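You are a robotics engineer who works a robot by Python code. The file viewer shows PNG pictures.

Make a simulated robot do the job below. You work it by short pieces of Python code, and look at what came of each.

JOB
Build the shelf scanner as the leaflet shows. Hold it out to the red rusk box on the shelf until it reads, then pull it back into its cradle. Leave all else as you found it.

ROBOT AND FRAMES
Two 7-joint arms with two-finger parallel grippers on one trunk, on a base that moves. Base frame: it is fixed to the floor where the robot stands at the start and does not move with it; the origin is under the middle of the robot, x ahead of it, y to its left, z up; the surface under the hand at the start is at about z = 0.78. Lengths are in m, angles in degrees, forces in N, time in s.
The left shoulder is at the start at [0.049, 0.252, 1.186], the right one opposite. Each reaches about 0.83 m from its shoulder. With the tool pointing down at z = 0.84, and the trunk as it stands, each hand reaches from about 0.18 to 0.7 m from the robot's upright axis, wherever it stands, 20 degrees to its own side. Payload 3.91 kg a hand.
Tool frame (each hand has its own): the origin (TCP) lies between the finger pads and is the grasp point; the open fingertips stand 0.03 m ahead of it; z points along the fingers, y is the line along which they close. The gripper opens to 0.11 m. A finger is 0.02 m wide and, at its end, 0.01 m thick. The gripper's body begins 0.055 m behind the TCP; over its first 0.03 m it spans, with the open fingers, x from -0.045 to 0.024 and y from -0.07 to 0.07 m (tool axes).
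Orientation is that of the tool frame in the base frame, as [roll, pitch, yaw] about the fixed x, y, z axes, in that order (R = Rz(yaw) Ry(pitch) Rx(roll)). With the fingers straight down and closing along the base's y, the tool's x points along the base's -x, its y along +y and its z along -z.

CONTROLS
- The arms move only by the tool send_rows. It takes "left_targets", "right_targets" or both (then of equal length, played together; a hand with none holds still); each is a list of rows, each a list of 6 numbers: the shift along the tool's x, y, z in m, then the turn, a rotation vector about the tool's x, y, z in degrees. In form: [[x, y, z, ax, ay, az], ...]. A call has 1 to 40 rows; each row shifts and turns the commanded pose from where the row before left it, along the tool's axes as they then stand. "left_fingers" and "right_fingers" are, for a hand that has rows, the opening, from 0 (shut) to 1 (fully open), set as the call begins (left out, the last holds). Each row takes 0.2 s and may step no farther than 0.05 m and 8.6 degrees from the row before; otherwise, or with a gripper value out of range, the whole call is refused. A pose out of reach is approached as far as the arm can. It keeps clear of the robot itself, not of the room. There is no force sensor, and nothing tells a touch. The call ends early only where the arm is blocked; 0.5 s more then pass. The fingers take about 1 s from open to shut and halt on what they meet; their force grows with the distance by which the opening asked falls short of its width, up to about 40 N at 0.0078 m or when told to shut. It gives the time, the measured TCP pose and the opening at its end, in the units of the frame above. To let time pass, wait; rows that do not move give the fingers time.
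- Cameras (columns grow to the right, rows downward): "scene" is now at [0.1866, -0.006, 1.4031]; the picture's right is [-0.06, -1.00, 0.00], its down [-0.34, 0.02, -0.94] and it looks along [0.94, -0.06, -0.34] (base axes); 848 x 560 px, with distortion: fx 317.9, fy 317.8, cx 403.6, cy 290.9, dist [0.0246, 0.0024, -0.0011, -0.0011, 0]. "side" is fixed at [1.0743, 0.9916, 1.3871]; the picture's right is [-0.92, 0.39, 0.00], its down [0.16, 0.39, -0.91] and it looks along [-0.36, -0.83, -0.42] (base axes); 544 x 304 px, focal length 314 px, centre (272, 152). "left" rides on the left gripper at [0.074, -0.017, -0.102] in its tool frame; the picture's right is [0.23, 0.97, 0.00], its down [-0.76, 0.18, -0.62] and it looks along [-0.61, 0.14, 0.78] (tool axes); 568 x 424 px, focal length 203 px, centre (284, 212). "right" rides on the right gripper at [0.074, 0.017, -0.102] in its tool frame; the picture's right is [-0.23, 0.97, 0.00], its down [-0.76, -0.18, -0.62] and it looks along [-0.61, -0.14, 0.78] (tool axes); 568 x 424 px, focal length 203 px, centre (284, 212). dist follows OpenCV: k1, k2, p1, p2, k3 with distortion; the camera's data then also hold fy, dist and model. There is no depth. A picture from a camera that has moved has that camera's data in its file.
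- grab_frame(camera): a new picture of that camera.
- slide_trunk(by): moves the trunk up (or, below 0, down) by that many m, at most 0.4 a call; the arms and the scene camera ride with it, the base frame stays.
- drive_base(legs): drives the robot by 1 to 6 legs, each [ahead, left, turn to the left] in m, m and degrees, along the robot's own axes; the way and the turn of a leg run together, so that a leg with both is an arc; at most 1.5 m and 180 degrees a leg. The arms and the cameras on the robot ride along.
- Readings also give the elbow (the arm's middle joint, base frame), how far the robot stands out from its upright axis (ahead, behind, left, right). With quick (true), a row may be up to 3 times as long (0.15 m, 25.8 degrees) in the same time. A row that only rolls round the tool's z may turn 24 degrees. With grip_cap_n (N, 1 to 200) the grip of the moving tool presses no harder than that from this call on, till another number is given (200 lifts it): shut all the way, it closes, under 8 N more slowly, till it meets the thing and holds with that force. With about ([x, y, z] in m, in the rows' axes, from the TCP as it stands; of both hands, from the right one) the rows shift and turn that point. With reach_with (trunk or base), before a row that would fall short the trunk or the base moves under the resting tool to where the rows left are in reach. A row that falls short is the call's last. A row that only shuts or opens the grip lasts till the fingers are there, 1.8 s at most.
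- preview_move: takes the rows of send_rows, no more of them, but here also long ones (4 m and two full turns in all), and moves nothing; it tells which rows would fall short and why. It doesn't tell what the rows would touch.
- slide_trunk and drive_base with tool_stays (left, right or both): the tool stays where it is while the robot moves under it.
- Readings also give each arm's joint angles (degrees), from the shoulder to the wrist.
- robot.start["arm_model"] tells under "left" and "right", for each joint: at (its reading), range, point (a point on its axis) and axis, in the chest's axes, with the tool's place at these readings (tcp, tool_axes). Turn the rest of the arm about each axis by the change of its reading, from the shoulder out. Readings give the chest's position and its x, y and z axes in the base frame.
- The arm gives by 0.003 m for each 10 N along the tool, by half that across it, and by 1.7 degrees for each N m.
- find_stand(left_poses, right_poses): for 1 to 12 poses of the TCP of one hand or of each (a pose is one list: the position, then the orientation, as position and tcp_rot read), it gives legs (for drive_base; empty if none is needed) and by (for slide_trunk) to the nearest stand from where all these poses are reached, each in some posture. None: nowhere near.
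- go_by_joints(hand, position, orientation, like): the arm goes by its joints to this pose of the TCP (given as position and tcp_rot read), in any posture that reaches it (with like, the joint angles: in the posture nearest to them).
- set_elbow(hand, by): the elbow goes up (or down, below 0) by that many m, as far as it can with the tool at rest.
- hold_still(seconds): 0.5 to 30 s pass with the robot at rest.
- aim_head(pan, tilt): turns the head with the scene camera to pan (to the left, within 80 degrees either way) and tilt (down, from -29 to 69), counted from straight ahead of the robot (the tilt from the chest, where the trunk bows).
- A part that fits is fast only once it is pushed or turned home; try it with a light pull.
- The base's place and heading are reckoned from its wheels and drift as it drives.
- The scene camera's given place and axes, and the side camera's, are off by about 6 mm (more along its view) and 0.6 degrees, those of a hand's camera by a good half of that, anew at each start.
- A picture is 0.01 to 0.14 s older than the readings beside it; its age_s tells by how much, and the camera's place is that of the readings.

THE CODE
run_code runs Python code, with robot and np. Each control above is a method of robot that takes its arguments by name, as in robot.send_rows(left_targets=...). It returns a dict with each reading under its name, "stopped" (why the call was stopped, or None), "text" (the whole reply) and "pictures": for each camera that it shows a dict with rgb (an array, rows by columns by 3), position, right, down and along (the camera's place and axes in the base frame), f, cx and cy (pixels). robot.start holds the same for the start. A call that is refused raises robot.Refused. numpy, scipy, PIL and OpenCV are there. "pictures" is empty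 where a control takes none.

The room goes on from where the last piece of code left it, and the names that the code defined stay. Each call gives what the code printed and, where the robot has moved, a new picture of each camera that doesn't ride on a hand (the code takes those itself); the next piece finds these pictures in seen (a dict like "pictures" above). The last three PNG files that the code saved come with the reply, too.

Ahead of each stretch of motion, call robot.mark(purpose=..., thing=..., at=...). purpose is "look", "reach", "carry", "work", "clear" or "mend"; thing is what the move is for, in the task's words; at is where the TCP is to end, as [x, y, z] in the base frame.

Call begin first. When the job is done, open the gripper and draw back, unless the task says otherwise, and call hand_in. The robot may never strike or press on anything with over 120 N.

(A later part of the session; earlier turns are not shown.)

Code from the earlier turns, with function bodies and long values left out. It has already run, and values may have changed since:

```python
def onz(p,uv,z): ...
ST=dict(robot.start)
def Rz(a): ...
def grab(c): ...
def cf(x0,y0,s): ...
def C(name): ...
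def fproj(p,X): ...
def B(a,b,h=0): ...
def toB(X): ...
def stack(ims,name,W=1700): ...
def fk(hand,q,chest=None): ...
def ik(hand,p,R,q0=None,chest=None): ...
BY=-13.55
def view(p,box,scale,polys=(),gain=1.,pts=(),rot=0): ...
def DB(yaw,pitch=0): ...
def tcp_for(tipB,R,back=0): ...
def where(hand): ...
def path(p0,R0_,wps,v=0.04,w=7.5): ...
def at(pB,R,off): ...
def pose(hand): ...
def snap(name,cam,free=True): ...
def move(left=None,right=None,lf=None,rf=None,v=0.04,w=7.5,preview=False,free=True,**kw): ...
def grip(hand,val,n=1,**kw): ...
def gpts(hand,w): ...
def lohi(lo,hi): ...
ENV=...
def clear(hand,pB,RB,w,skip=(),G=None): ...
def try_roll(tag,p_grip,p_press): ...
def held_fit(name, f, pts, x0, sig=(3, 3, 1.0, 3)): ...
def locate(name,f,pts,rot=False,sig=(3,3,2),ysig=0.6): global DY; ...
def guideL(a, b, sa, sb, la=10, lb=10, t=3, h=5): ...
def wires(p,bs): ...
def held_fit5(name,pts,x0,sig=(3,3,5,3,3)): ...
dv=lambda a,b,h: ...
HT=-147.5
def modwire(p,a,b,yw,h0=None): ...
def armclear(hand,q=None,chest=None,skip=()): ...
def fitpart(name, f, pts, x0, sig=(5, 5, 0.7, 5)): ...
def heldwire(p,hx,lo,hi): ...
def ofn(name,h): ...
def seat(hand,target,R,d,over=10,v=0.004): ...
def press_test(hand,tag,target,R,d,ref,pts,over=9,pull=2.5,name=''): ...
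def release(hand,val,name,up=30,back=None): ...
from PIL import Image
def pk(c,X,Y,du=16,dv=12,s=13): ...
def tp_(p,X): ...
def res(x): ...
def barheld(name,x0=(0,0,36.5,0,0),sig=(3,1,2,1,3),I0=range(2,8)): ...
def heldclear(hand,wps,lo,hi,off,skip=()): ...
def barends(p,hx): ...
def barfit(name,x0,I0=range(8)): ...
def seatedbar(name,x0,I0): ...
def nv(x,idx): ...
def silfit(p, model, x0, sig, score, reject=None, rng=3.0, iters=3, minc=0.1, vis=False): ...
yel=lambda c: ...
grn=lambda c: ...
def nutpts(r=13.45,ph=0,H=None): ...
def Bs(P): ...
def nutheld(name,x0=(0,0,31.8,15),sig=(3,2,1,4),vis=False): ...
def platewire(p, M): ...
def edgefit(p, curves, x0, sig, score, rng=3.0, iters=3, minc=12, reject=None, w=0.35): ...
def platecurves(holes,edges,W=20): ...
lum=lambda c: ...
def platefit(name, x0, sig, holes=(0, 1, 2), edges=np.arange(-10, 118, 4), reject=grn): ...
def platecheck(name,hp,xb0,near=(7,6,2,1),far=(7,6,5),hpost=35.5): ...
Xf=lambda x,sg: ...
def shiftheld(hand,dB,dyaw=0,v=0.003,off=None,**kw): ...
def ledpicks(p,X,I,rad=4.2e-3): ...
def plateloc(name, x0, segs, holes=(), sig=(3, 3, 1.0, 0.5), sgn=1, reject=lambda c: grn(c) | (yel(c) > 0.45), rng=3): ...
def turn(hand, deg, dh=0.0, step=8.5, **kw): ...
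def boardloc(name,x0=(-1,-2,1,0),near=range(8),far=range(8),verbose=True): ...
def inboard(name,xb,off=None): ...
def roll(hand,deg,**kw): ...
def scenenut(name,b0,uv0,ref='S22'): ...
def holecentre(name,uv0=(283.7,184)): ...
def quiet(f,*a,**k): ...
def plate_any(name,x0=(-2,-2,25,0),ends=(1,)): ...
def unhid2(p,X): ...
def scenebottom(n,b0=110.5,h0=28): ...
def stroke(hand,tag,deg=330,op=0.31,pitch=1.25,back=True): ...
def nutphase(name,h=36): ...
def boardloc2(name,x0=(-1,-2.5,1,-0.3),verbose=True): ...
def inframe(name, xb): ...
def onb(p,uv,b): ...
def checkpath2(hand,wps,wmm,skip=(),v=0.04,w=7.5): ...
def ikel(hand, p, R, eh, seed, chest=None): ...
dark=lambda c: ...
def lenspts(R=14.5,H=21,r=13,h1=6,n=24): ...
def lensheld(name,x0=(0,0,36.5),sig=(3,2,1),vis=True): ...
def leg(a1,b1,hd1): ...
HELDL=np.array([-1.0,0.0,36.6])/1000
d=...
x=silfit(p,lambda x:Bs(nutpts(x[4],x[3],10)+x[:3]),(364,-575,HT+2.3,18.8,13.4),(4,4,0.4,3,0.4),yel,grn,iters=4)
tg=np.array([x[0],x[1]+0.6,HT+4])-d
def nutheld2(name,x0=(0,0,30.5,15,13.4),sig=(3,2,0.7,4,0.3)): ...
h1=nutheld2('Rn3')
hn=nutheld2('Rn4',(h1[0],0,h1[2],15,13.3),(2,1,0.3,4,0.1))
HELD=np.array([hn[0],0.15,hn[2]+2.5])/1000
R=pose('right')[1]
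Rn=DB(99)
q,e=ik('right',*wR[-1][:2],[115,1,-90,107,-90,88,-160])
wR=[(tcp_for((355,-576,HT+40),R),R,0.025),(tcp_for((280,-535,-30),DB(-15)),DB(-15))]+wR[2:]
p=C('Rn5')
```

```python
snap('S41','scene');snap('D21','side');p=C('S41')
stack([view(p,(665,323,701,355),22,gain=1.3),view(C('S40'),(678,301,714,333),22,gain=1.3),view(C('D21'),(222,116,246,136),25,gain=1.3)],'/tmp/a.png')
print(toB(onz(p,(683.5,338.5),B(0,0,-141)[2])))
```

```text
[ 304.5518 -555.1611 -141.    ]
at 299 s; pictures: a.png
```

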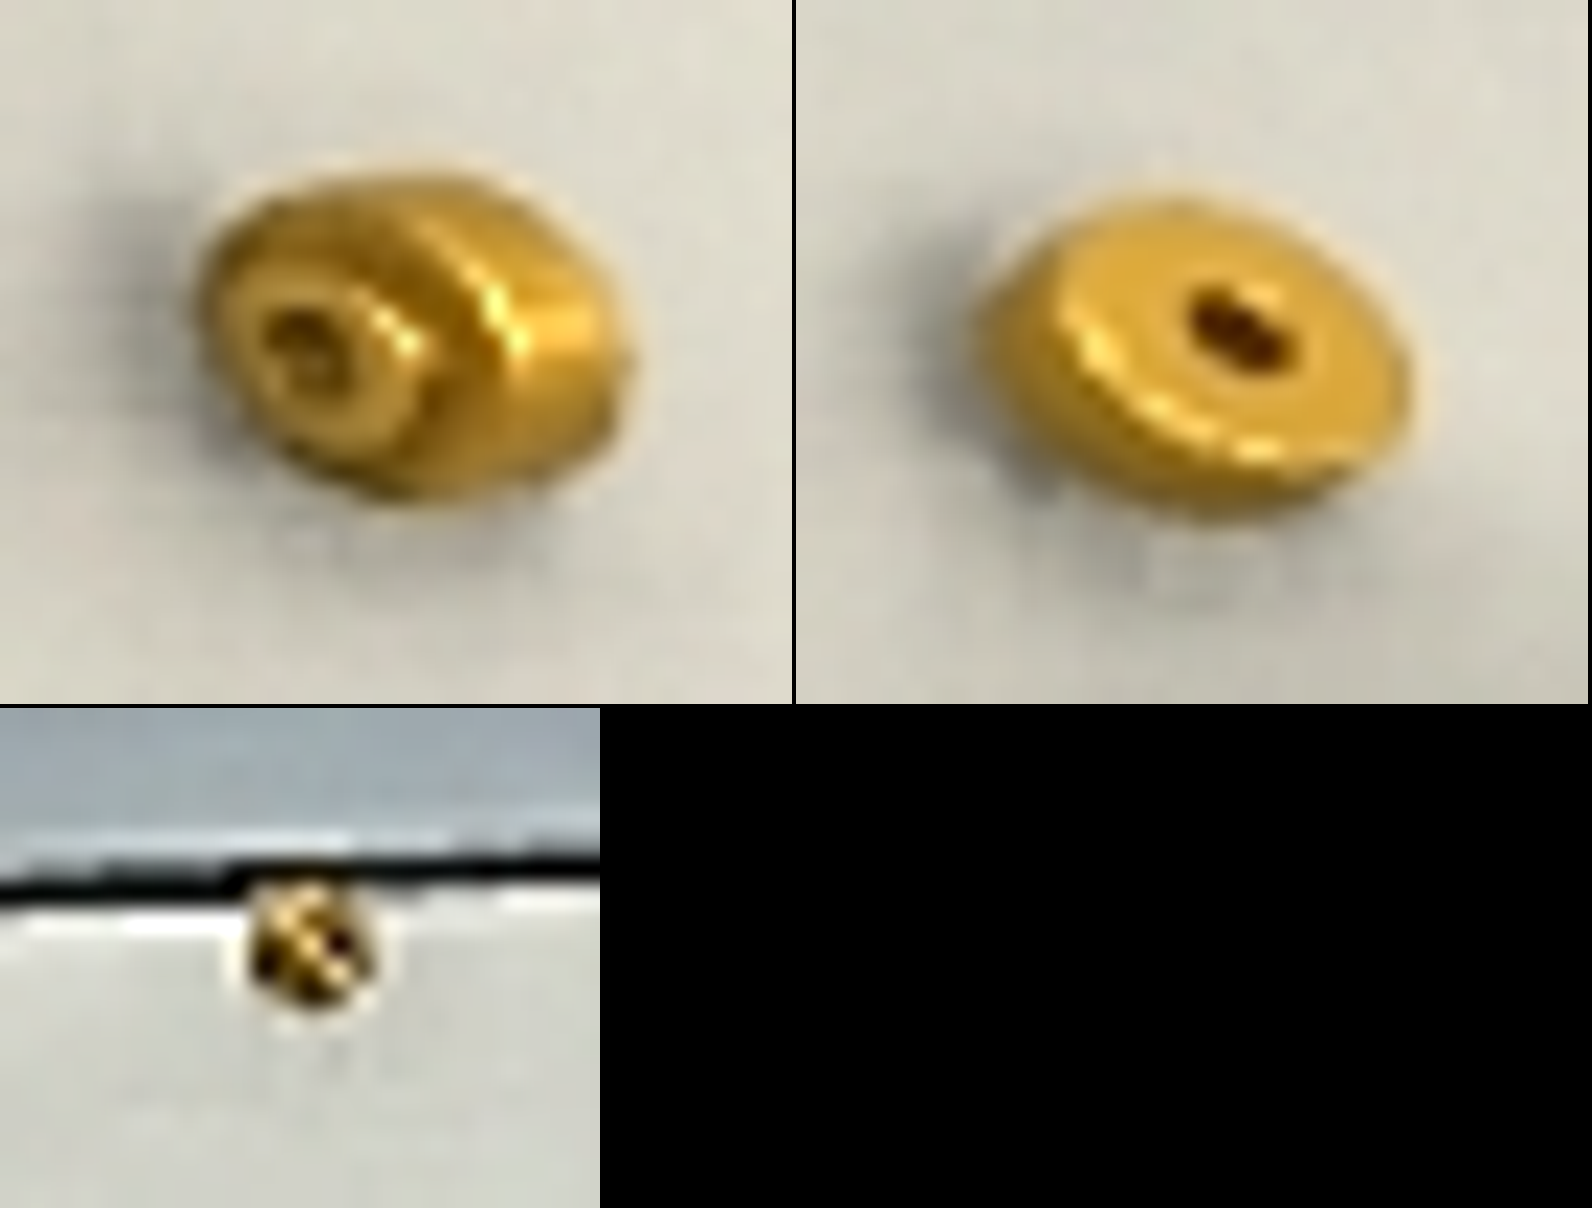

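```python
def nutmodel(R=13.4,rb=8.3,Lb=2.8,ph=15):
    an=np.radians(ph+30*np.arange(12));return np.array([[r*np.cos(a),r*np.sin(a),z] for r,z in((R,-5),(R,5),(rb,5+Lb)) for a in an])  # z toward the collar, origin mid rim
NM=nutmodel()
def standing(x,M=None):
    M=NM if M is None else M
    return Bs(np.c_[M[:,2],M[:,0],M[:,1]]@Rz(x[3]).T+x[:3])
p=C('S41');ims=[]
for ph0 in(140,170):
    x,O=silfit(p,standing,(303,-553,HT+13,ph0),(8,8,0.3,30),yel,grn,iters=6,vis=True);uv=fproj(p,standing(x))
    ims.append(view(p,(665,323,701,355),22,gain=1.3,pts=O,polys=[uv[[*range(k,k+12),k]] for k in(0,12,24)]))
stack(ims,'/tmp/a.png')
f=cf(665,323,22);c=Bs([x[:3]+Rz(x[3])@[7.8,0,0]]);print((fproj(p,c)[0]-[665,323])*22)
```

```text
sil [ 299.79 -551.27 -134.55  123.96] 30 rms 0.29
sil [ 299.45 -551.15 -134.53  164.91] 28 rms 0.47
[377.6426 405.3403]
at 299 s; pictures: a.png
```

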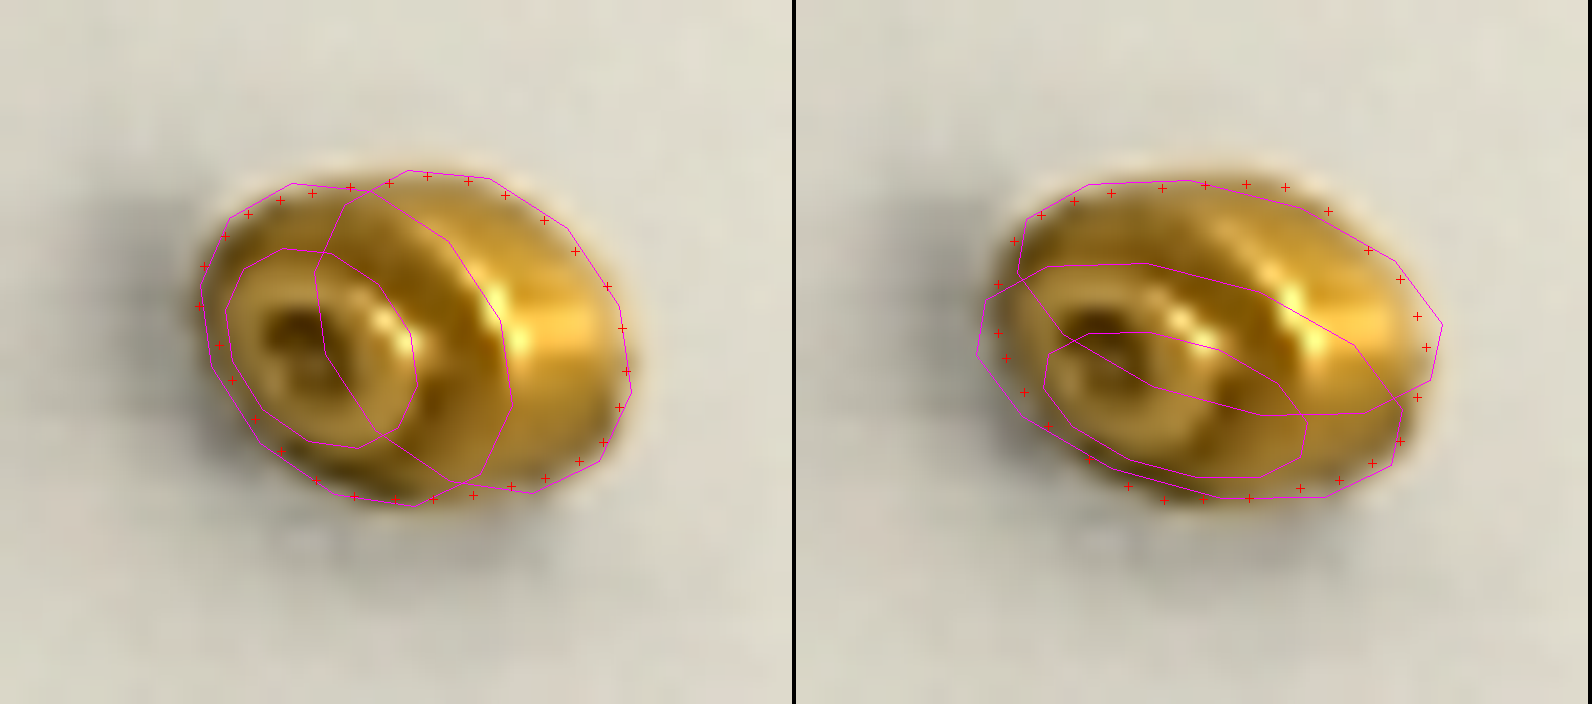

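```python
xN=np.array([299.8,-551.3,HT+13,124.])
Rp=DB(124-360,12);Rq=DB(-90,-78)
print(np.round(Rz(-BY)@Rp,2));print(np.round(Rz(-BY)@Rq,2))
HN=np.array([-3.0,0,19.5])/1000   # mid rim in the tool
ENV['table2']=lohi((-200,-1500,-900),(565,-700,-120))
for nm,c,R,seed in(('pick',xN[:3],Rp,[91,45,-84,54,-97,74,77]),('hover',xN[:3]+[0,0,55],Rp,[91,45,-84,54,-97,74,77]),('place',(-1,-114,36),Rq,[80,30,-60,120,-30,30,0])):
    pt=at(c,R,HN)
    for eh in(100,150,200):
        q,e=ikel('right',pt,R,eh,seed);print(nm,eh,np.round(q),round(e,1),armclear('right',q))
    print(clear('right',toB(pt),Rz(-BY)@R,34,(),gpts('right',34)),clear('right',toB(pt),Rz(-BY)@R,34,('plate','postR','table'),gpts('right',34)))
R0_=pose('right')[1]
wR=[(tcp_for((0,-116,70),R0_),R0_,0.022),(tcp_for((60,-200,85),DB(20)),DB(20)),(tcp_for((150,-330,70),DB(-70)),DB(-70)),(tcp_for((230,-450,20),DB(-160,4)),DB(-160,4)),(at(xN[:3]+[0,0,55],Rp,HN),Rp)]
checkpath2('right',wR,40,w=16)
r=move(right=wR[:3],preview=True,w=8.5)
```

```text
[[ 0.55 -0.83 -0.12]
 [-0.81 -0.56  0.17]
 [-0.21  0.   -0.98]]
[[-0.    1.   -0.  ]
 [ 0.21  0.    0.98]
 [ 0.98  0.   -0.21]]
pick 100 [  68.   47.  -45.   67. -108.   90.   77.] 0.0 (69, 'shelf', 11, array([  31., -675.,  100.]), array([ 326., -590.,   70.]))
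pick 150 [ 83.  52. -74.  67. -91.  78.  79.] 0.0 (69, 'shelf', 11, array([  45., -690.,  150.]), array([ 326., -590.,   70.]))
pick 200 [ 100.   52. -106.   67.  -74.   67.   77.] 0.0 (69, 'shelf', 11, array([  63., -686.,  200.]), array([ 326., -590.,   70.]))
(np.float64(29.163114542860484), 'table', np.str_('finger')) (np.float64(29.163114542860484), 'table', np.str_('finger'))
hover 100 [  67.   46.  -34.   72. -112.  100.   79.] 0.0 (83, 'shelf', 11, array([  30., -675.,  100.]), array([ 326., -590.,  125.]))
hover 150 [ 80.  54. -60.  72. -96.  89.  82.] 0.0 (83, 'shelf', 11, array([  38., -698.,  150.]), array([ 326., -590.,  125.]))
hover 200 [ 97.  56. -90.  72. -82.  78.  81.] 0.0 (83, 'shelf', 11, array([  49., -704.,  200.]), array([ 326., -590.,  125.]))
(np.float64(50.7309616986075), 'shelf', np.str_('body')) (np.float64(50.7309616986075), 'shelf', np.str_('body'))
place 100 [  72.   38.  -86.  132. -164.   21.   38.] 2.0 (114, 'cradleR', 11, array([  48., -623.,   76.]), array([   1., -319.,   84.]))
place 150 [  74.   38.  -87.  132. -164.   21.   39.] 5.7 (115, 'cradleR', 11, array([  53., -624.,   84.]), array([   4., -319.,   86.]))
place 200 [  77.   39.  -89.  132. -164.   20.   41.] 9.3 (117, 'cradleR', 11, array([  58., -623.,   92.]), array([   7., -319.,   89.]))
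(np.float64(1.969894041276909), 'plate', np.str_('tip')) (np.float64(14.406236232569722), 'barF', np.str_('tip'))
least room 30.5 postR tip row 0 of 23 [30, 35, 39, 48, 64, 77, 80, 91, 99, 99, 99, 99, 99, 99, 99, 99, 99, 89, 62, 43, 56, 41, 50]
22 rows: every row is in reach
at 299 s; pictures: scene, side
```

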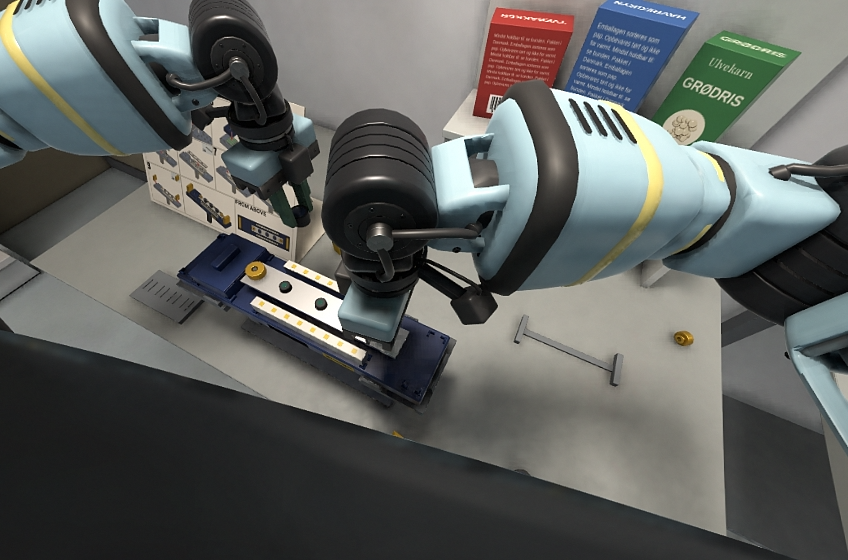

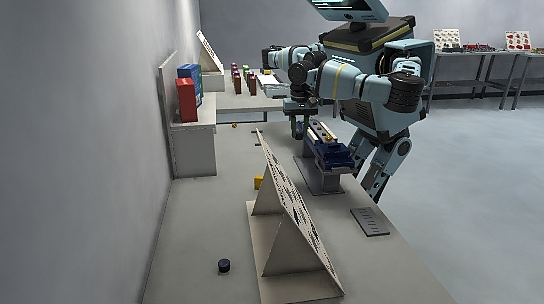

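```python
def track(hand,wps,q0,v=0.04,w=7.5,p0=None,eh=None):
    p,R=pose(hand) if p0 is None else p0;q=np.array(q0,float);out=[]
    for P,Q in path(p,R,wps,v,w):
        q,e=ik(hand,P,Q,q);out.append((q,e))
    return out
for az in(100,115,130,145):
    for pit in(-78,-70):
        R=DB(az-180,pit);pt=at((-1,-114,36),R,HN)
        for eh in(80,140):
            q,e=ikel('right',pt,R,eh,[80,40,-70,110,-70,35,-30]);print(az,pit,eh,np.round(q),round(e,1),armclear('right',q)[:2],np.round(toB(fk('right',q)[2])))
        print('   ',clear('right',toB(pt),Rz(-BY)@R,34,('plate','postR','table'),gpts('right',34)))
```

```text
100 -78 80 [  73.   38.  -83.  127. -116.   16.   -9.] 0.0 (110, 'cradleR') [  51. -623.   80.]
100 -78 140 [  89.   38. -100.  127. -164.    6.   45.] 0.2 (110, 'cradleR') [  85. -615.  138.]
    (np.float64(11.11727915855757), 'barF', np.str_('tip'))
100 -70 80 [  74.   36.  -79.  129. -120.   29.   -2.] 0.0 (123, 'cradleR') [  56. -613.   80.]
100 -70 140 [  89.   37.  -95.  129. -133.   18.   18.] 0.0 (123, 'cradleR') [  89. -609.  140.]
    (np.float64(11.657170328938847), 'barF', np.str_('tip'))
115 -78 80 [ 74.  35. -78. 117. -64.  29. -60.] 0.0 (100, 'cradleR') [  59. -607.   80.]
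115 -78 140 [ 89.  36. -96. 117. -38.  19. -81.] 0.0 (100, 'cradleR') [  91. -602.  140.]
    (np.float64(8.921385161612337), 'guides', np.str_('motor'))
115 -70 80 [ 74.  34. -75. 119. -81.  37. -42.] 0.0 (114, 'cradleR') [  62. -598.   80.]
115 -70 140 [ 89.  35. -91. 119. -69.  24. -48.] 0.0 (114, 'cradleR') [  93. -598.  140.]
    (np.float64(10.233340849223085), 'barF', np.str_('tip'))
130 -78 80 [ 76.  29. -76. 106. -50.  49. -74.] 0.0 (97, 'cradleR') [  71. -573.   80.]
130 -78 140 [ 90.  30. -94. 106. -30.  40. -89.] 0.0 (97, 'cradleR') [ 101. -572.  140.]
    (np.float64(7.3838448379097255), 'guides', np.str_('motor'))
130 -70 80 [ 76.  28. -72. 108. -63.  53. -62.] 0.0 (112, 'cradleR') [  73. -567.   80.]
130 -70 140 [ 90.  30. -89. 108. -48.  42. -72.] 0.0 (112, 'cradleR') [ 101. -570.  140.]
    (np.float64(12.462090927395195), 'barF', np.str_('tip'))
145 -78 80 [ 78.  22. -74.  93. -46.  68. -81.] 0.0 (103, 'cradleR') [  81. -528.   80.]
145 -78 140 [ 91.  23. -92.  93. -28.  59. -93.] 0.0 (103, 'cradleR') [ 109. -529.  140.]
    (np.float64(9.701831401922005), 'guides', np.str_('motor'))
145 -70 80 [ 78.  21. -70.  97. -56.  70. -72.] 0.0 (117, 'cradleR') [  81. -523.   80.]
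145 -70 140 [ 91.  23. -88.  97. -41.  60. -82.] 0.0 (117, 'cradleR') [ 109. -529.  140.]
    (np.float64(11.114082274153946), 'm-60', np.str_('tip'))
at 299 s; pictures: none, as the robot has not moved
```

```python
Rp=DB(124-360,14);HN=np.array([-2.5,0,21.3])/1000
wR[-1]=(at(xN[:3]+[0,0,0],Rp,HN)-Rp[:,2]*0.045,Rp)
checkpath2('right',wR,40,w=16)
robot.mark(purpose='mend',thing='second nut',at=at(xN[:3],Rp,HN).tolist())
move(right=wR,w=16,quick=True,rf=0.37)
snap('Rn6','right');p=C('Rn6');print(armclear('right'))
x,O=silfit(p,standing,xN,(5,5,0.4,15),yel,grn,iters=6,vis=True);uv=fproj(p,standing(x));u,v=uv.mean(0).astype(int)
stack([view(p,(u-27,v-27,u+27,v+27),15,gain=1.3,polys=pl) for pl in([uv[[*range(k,k+12),k]] for k in(0,12,24)],[])],'/tmp/a.png')
```

```text
least room 30.5 postR tip row 0 of 23 [30, 35, 39, 48, 64, 77, 80, 91, 99, 99, 99, 99, 99, 99, 99, 99, 99, 89, 59, 41, 50, 43, 56]
t=304.2 right tip [ 306.4 -560.9  -99.3] [ -0. -14. 124.] meas-cmd [ 1.2 -0.7 -1.7  0.2 -0.  -0.3] w=39.9 q [94, 55, -85, 67, -82, 79, 77]
(86, 'shelf', 11, array([  52., -698.,  188.]), array([ 337., -605.,  113.]))
sil [ 300.06 -551.97 -138.32  127.93] 52 rms 0.23
at 304 s; pictures: scene, side, a.png
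```

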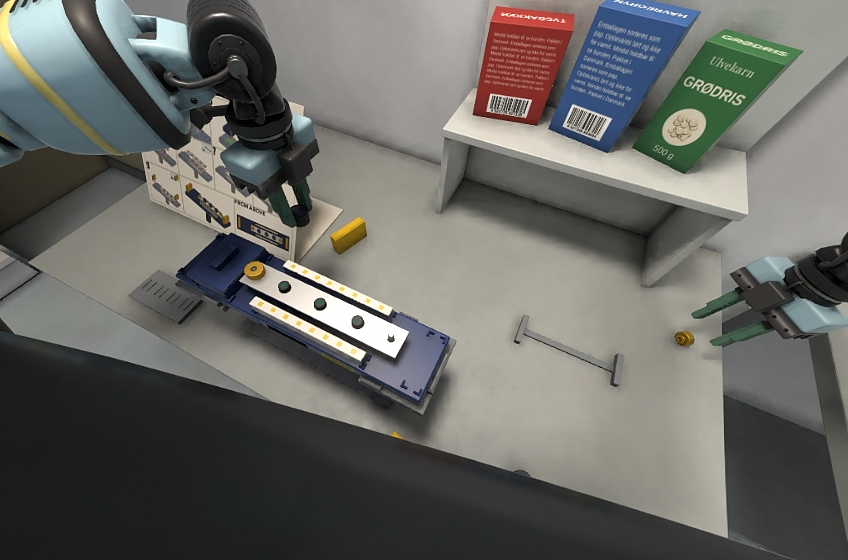

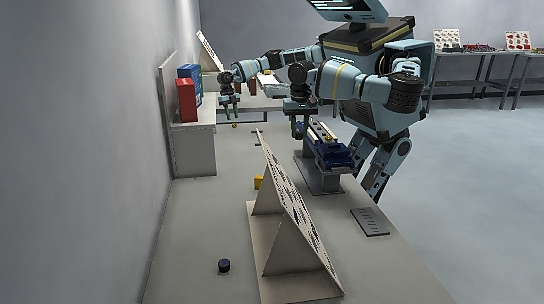

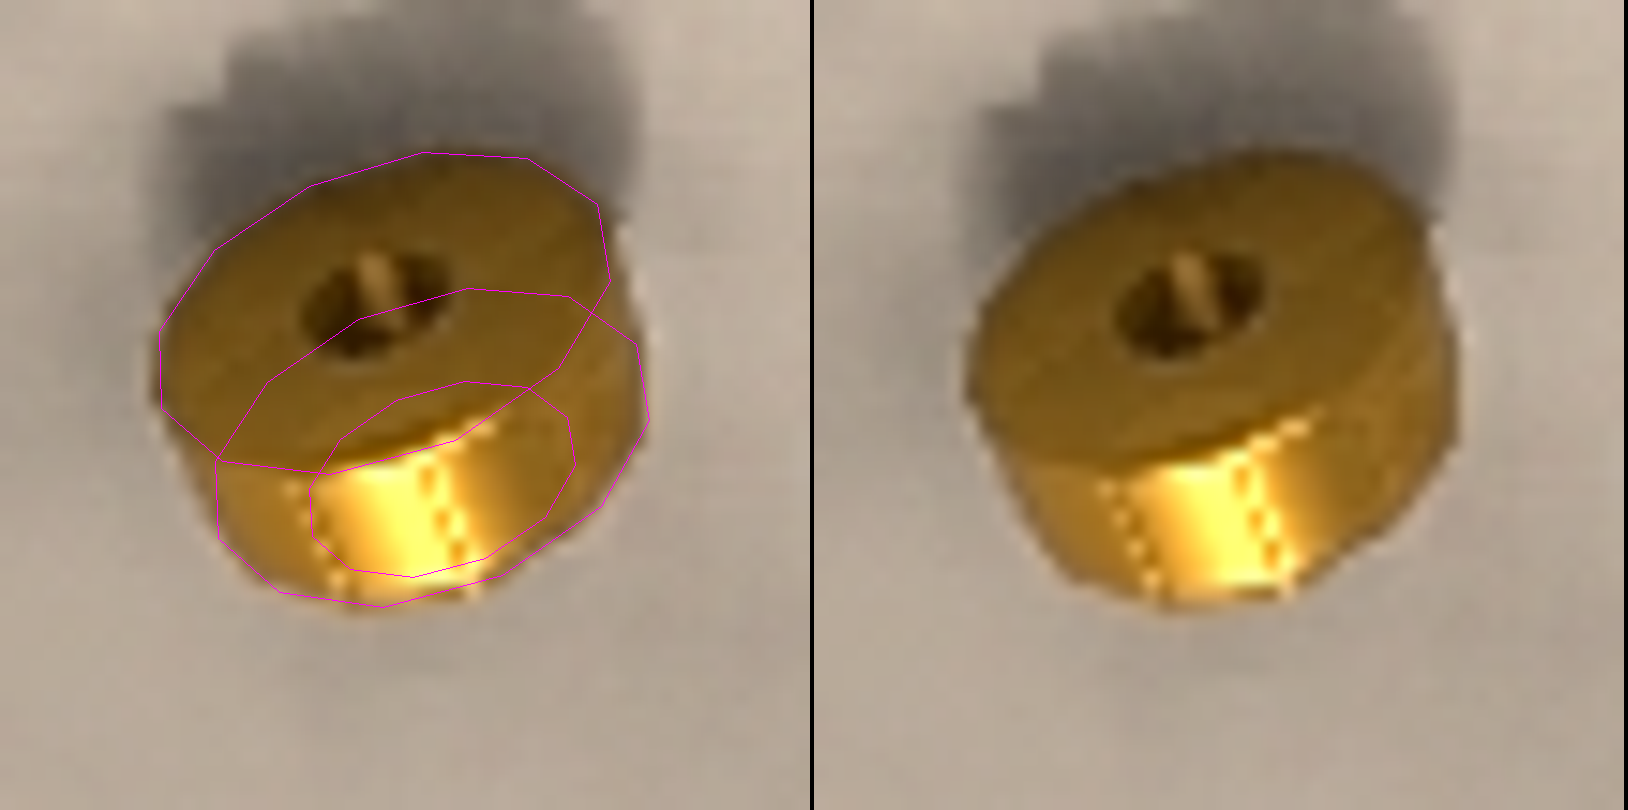

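```python
import inspect
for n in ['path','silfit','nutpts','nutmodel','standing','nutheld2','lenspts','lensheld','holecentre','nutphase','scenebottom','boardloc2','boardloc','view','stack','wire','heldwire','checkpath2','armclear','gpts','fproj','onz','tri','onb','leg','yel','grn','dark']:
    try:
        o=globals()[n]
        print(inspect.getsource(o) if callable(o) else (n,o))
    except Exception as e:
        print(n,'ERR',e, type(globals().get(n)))
print(where('right'),where('left'),HELD,HELDL,HN,x,xN,HT)
print(ST['right_joint angles'],ST['left_joint angles'])
```

```text
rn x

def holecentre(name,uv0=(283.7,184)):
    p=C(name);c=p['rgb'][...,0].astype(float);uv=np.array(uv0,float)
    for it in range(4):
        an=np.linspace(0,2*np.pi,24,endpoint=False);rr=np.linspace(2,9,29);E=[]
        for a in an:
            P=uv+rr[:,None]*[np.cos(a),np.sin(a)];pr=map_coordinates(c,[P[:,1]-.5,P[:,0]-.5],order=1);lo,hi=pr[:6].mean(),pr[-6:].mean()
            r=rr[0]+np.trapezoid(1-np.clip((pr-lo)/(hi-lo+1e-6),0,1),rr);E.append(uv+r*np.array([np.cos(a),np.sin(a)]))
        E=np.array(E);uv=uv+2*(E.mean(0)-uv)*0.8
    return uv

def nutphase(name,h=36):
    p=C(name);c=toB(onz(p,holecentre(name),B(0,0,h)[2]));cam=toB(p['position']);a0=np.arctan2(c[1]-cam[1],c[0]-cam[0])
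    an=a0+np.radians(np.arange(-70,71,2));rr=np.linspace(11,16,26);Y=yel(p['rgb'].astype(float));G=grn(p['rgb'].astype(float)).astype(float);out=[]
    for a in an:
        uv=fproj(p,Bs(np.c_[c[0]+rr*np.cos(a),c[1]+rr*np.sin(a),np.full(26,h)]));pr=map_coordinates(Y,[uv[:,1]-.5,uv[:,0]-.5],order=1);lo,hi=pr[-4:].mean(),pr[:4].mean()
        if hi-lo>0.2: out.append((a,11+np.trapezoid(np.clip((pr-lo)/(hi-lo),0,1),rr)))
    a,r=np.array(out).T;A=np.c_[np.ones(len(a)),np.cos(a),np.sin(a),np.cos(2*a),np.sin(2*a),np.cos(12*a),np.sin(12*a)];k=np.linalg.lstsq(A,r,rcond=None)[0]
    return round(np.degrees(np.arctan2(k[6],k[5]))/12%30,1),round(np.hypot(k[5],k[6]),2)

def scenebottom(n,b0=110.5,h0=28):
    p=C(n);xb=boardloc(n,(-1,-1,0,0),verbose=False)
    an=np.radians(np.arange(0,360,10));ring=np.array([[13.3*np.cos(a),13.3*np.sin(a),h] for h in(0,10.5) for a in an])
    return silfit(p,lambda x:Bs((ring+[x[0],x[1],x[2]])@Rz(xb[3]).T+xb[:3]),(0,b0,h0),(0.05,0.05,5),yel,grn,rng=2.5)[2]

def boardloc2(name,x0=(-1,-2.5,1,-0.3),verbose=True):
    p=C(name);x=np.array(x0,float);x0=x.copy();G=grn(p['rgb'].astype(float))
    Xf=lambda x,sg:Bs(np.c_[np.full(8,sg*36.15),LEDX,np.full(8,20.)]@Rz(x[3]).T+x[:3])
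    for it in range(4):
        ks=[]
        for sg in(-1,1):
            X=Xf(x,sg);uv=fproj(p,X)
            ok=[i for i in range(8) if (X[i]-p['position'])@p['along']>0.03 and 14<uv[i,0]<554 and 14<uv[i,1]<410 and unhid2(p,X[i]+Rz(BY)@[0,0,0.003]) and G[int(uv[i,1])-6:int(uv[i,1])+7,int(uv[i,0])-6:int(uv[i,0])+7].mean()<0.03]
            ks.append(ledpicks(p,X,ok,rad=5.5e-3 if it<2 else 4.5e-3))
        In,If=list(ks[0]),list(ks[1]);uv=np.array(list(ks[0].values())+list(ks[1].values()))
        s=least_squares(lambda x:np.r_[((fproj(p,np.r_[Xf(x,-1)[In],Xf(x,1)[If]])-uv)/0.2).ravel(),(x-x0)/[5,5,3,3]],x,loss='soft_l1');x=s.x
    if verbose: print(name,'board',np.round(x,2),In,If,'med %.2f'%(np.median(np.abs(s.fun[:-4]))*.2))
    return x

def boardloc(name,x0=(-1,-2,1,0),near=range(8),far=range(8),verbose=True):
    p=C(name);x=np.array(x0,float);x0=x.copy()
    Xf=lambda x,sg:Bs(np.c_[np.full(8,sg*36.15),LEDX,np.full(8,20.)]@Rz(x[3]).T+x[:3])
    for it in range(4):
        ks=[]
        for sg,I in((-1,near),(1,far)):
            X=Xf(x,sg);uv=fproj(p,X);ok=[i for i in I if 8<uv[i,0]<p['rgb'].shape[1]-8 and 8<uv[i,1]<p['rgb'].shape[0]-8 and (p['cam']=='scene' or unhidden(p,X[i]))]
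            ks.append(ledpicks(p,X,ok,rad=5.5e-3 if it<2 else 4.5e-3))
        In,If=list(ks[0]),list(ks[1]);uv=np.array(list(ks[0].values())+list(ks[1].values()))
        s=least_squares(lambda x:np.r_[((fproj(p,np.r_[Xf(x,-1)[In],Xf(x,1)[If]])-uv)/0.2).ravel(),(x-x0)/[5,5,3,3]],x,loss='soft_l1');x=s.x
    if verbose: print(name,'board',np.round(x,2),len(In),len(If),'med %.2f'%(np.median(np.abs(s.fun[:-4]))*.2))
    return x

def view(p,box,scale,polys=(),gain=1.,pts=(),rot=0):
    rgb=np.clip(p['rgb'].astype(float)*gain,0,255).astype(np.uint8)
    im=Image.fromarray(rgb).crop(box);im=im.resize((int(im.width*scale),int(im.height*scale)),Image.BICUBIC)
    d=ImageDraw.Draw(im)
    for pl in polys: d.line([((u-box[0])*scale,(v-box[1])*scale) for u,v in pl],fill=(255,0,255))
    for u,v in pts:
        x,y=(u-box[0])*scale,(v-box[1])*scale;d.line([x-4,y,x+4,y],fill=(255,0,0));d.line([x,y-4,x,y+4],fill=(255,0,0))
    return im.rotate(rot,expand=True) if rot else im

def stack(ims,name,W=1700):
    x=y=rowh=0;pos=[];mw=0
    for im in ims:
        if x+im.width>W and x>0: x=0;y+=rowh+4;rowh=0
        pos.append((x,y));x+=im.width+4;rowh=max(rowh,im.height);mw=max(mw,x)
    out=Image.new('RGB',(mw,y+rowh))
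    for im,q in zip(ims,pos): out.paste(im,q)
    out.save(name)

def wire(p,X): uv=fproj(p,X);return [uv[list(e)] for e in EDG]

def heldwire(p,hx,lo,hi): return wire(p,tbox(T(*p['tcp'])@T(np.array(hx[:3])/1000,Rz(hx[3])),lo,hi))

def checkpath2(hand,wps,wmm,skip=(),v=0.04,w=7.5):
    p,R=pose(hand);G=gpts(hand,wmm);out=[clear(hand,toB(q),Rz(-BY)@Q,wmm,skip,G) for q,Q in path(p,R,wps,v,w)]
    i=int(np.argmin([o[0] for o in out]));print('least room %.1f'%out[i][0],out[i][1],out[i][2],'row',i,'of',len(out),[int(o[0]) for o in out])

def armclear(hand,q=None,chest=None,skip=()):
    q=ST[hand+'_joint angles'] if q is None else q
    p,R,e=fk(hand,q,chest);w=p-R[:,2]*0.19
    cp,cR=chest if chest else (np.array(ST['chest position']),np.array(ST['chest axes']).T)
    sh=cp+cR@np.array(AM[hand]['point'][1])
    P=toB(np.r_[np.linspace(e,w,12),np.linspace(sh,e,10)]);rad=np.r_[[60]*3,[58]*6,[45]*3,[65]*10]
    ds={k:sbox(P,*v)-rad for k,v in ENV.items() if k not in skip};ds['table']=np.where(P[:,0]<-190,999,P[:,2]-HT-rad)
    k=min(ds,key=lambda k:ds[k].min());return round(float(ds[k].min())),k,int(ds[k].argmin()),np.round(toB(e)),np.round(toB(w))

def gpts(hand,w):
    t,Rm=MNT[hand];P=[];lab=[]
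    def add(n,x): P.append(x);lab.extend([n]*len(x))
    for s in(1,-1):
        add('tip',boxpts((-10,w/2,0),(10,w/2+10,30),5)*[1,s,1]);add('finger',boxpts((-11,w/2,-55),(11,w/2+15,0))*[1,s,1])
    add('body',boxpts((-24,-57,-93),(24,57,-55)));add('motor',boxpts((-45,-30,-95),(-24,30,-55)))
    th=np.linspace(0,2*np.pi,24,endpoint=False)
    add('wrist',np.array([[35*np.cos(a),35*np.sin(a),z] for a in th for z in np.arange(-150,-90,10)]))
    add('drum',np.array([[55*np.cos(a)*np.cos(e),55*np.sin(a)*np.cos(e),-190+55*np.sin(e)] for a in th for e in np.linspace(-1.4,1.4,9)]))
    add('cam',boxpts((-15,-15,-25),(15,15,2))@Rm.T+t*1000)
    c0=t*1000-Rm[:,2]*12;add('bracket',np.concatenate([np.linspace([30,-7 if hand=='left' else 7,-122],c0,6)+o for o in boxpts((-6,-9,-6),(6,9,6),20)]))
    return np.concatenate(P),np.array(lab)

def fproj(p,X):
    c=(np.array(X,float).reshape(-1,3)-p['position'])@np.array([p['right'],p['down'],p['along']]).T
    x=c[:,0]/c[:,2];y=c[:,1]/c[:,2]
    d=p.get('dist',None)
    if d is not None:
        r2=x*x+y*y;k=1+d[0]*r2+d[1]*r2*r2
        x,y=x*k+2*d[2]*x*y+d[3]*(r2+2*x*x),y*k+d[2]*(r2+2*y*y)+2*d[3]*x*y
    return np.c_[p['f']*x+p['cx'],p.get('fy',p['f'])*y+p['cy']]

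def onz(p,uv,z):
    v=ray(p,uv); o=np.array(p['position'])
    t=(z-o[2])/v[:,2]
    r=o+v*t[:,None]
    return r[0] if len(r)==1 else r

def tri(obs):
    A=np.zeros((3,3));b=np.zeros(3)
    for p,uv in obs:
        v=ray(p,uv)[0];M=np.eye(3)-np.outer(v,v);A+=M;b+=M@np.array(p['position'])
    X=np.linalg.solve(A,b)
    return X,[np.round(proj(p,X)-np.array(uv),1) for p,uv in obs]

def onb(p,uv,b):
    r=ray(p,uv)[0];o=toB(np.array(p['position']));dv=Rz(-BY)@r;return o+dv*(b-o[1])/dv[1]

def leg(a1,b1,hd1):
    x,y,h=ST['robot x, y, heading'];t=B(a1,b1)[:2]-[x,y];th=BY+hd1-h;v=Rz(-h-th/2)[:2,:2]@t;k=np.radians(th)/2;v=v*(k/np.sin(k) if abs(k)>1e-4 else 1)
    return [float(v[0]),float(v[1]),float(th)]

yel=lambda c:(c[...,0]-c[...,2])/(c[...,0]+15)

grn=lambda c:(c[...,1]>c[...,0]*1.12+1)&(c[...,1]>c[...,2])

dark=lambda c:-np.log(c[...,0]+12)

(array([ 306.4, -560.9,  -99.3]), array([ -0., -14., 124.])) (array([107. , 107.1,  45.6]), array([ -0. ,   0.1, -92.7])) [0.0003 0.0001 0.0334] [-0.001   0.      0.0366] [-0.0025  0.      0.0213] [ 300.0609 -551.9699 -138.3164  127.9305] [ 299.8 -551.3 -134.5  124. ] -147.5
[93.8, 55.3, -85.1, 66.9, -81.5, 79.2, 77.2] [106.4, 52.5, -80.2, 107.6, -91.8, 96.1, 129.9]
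at 304 s; pictures: none, as the robot has not moved
```

```python
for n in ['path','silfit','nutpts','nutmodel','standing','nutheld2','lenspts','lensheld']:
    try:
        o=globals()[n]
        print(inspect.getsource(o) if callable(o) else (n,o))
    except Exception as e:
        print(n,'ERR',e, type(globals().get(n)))
p=C('Rn6');Image.fromarray(p['rgb']).resize((1136,848),Image.BICUBIC).save('a.png')
Image.fromarray(grab('scene')['rgb']).resize((1696,1120),Image.BICUBIC).save('b.png')
```

```text
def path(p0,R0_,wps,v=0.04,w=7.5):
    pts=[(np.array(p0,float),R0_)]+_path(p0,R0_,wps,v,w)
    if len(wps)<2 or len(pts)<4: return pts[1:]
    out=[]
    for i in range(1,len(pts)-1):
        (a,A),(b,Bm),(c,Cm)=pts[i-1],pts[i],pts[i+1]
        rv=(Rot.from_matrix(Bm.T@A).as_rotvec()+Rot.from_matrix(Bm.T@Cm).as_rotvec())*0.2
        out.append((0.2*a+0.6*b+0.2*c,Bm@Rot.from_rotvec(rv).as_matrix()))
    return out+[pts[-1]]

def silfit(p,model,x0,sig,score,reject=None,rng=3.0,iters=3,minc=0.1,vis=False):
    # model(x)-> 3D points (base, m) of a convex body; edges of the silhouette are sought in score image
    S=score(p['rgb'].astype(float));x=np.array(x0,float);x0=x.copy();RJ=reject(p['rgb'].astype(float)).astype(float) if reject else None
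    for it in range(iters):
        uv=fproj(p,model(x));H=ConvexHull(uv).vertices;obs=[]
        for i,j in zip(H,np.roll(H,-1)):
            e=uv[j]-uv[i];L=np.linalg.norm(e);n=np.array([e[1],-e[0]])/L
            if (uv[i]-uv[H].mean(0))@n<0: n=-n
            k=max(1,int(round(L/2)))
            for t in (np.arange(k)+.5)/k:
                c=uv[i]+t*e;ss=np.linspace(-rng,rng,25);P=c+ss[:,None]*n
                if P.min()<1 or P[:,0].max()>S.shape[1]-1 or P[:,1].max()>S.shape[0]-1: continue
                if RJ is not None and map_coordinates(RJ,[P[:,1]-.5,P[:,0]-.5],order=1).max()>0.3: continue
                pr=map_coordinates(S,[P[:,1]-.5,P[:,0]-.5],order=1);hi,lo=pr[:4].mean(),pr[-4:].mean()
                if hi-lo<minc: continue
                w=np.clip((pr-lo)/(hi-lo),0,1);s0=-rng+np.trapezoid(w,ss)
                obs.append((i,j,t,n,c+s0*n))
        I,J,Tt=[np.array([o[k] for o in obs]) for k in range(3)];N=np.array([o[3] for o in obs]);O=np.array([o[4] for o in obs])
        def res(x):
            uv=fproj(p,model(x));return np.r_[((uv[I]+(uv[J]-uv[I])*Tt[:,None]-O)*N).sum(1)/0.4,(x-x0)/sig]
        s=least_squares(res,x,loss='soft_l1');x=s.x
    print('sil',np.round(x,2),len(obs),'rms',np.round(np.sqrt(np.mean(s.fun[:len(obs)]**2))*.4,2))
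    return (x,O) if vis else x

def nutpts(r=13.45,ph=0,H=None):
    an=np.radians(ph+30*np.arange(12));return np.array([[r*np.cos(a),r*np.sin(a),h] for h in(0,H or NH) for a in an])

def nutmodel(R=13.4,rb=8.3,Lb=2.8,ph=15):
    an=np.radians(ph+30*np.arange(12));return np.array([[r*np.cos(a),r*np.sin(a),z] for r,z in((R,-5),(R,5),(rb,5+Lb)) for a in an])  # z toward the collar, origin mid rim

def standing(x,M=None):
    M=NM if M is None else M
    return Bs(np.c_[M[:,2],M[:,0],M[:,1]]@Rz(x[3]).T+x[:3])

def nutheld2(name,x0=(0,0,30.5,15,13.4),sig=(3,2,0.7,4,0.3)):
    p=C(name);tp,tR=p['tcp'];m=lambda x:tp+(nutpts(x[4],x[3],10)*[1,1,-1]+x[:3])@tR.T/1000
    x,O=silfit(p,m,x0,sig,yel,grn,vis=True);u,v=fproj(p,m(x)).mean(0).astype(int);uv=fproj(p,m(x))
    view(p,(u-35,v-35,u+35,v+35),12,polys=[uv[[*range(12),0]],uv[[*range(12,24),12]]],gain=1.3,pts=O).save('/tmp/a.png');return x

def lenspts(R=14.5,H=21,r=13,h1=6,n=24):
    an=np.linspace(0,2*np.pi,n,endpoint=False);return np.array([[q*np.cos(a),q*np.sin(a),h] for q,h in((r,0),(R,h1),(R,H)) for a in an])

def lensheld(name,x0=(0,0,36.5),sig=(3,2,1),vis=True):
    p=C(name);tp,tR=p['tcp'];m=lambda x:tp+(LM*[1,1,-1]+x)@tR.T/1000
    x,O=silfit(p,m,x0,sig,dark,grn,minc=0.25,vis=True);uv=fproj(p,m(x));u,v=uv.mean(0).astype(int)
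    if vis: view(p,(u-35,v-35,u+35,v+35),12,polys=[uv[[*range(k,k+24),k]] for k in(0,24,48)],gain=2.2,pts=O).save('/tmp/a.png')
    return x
at 304 s; pictures: a.png, b.png
```

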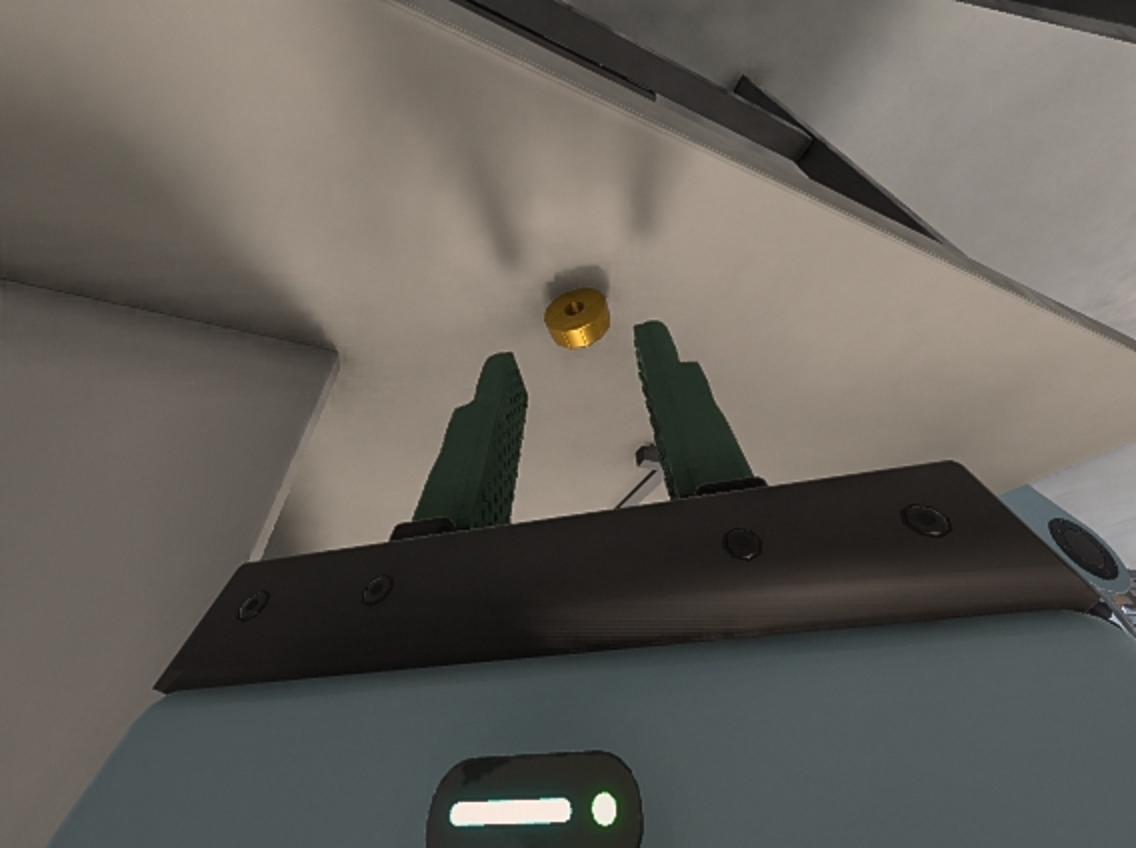

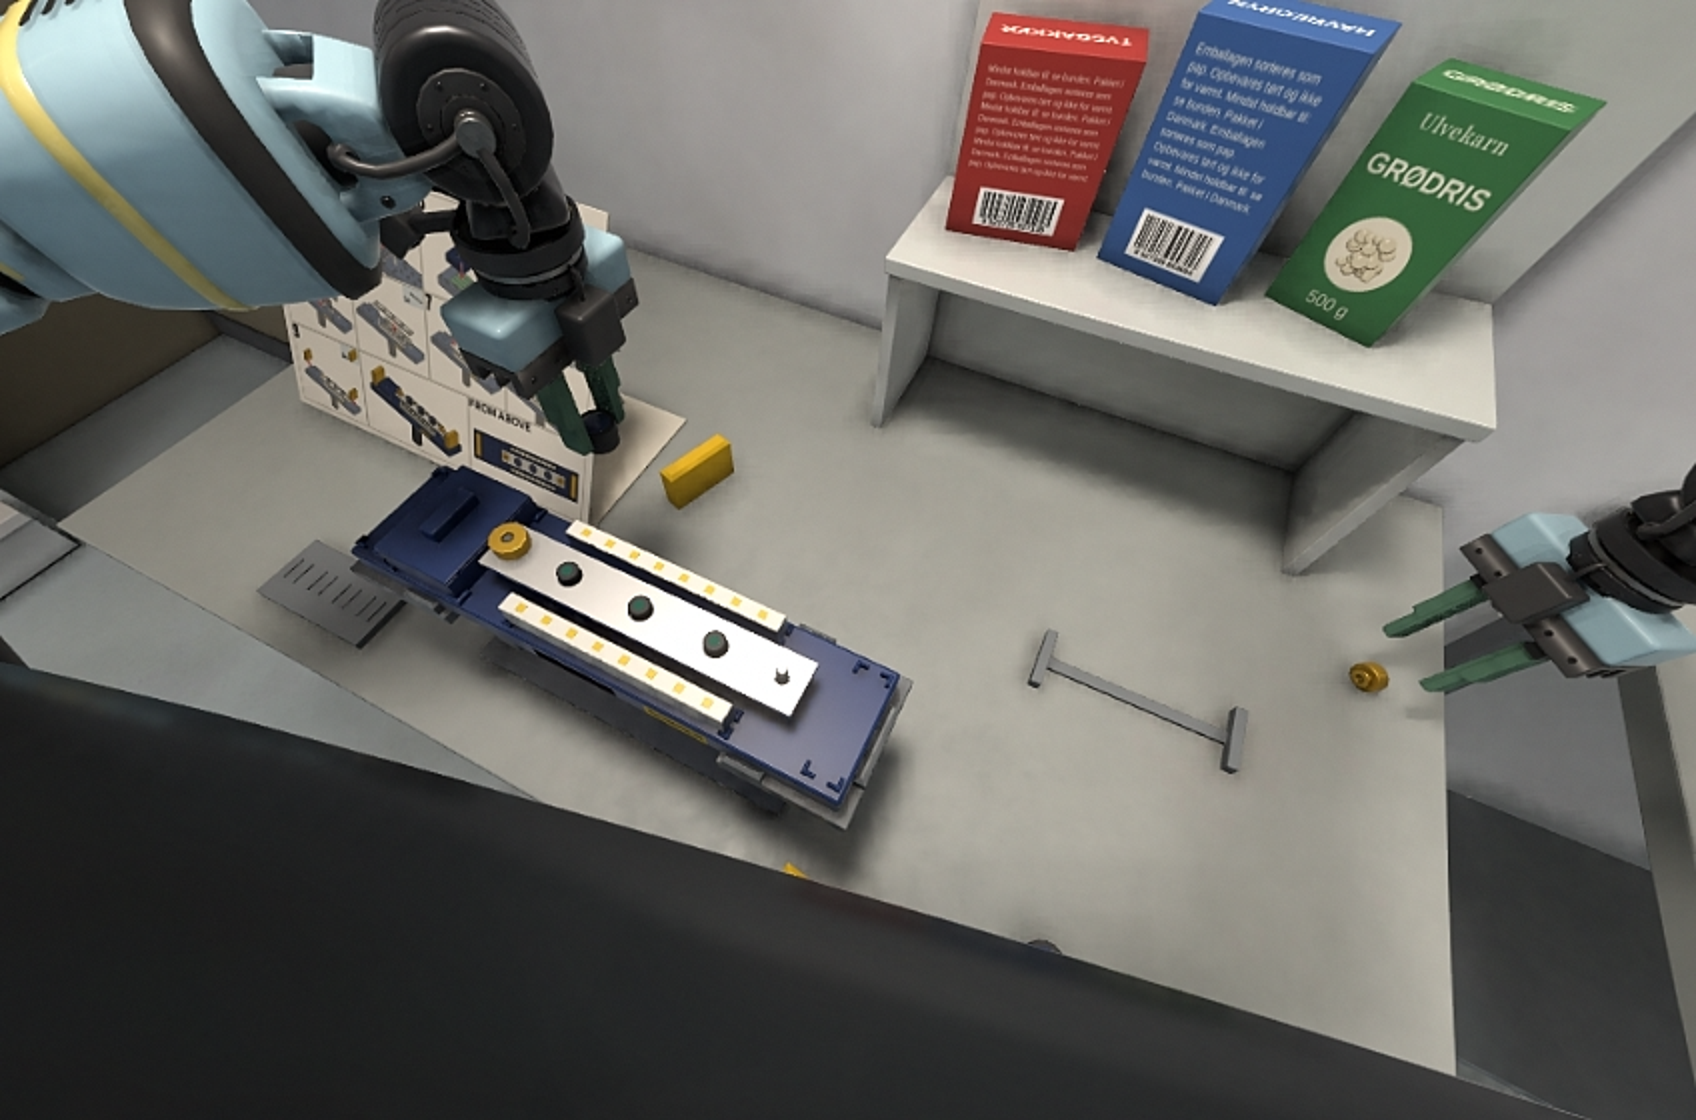

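```python
p=C('Rn6')
m=lambda y:standing(np.array([y[0],y[1],HT+13,y[2]]),nutmodel(R=y[3])*[1,1,y[4]])
y,O=silfit(p,m,(301,-553.5,127,13.2,1),(5,5,10,1,0.1),yel,grn,vis=True)
uv=fproj(p,m(y));u,v=uv.mean(0).astype(int)
view(p,(u-30,v-30,u+30,v+30),14,polys=[uv[[*range(k,k+12),k]] for k in(0,12,24)],gain=1.3,pts=O).save('a.png')
tp,tR=p['tcp'];print('nut in tool',np.round((B(y[0],y[1],HT+13)-tp)@tR*1000,1))
print(toB(p['position']))
print(np.round(Rz(-BY)@Rp,3))
```

```text
sil [ 301.39 -554.68  127.99   12.82    1.  ] 50 rms 0.2
nut in tool [ 0.5  0.8 64.8]
[ 349.5792 -651.5209    3.3515]
[[ 0.543 -0.829 -0.135]
 [-0.804 -0.559  0.201]
 [-0.242  0.    -0.97 ]]
at 304 s; pictures: a.png
```

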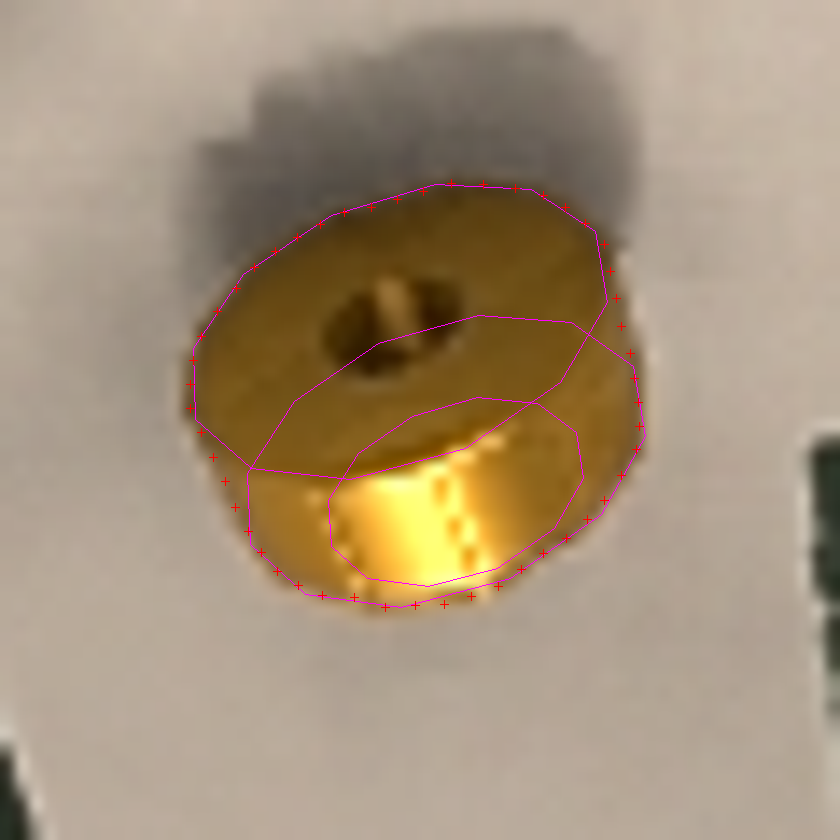

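```python
Rp=DB(127.5,14);cN=np.array([301.0,-553.8,HT+13])
pf=at(cN,Rp,HN)
robot.mark(purpose='mend',thing='nut',at=pf.tolist())
move(right=[(pf-Rp[:,2]*0.014,Rp)],v=0.012)
snap('Rn7','right')
p=C('Rn7')
y2,O=silfit(p,m,y,(5,5,10,1,0.1),yel,grn,vis=True)
uv=fproj(p,m(y2));u,v=uv.mean(0).astype(int)
view(p,(u-40,v-40,u+40,v+40),11,polys=[uv[[*range(k,k+12),k]] for k in(0,12,24)],gain=1.3,pts=O).save('a.png')
tp,tR=p['tcp'];print('nut in tool',np.round((B(y2[0],y2[1],HT+13)-tp)@tR*1000,1))
```

```text
t=305.1 right tip [ 303.3 -556.8 -129.3] [ -0.  -14.  127.5] meas-cmd [-0.3  0.2 -2.   0.1  0.   0.1] w=39.9 q [92, 53, -88, 64, -81, 76, 72]
sil [ 302.76 -555.68  128.02   12.85    1.01] 56 rms 0.22
nut in tool [-0.  -0.3 33.9]
at 305 s; pictures: scene, side, a.png
```

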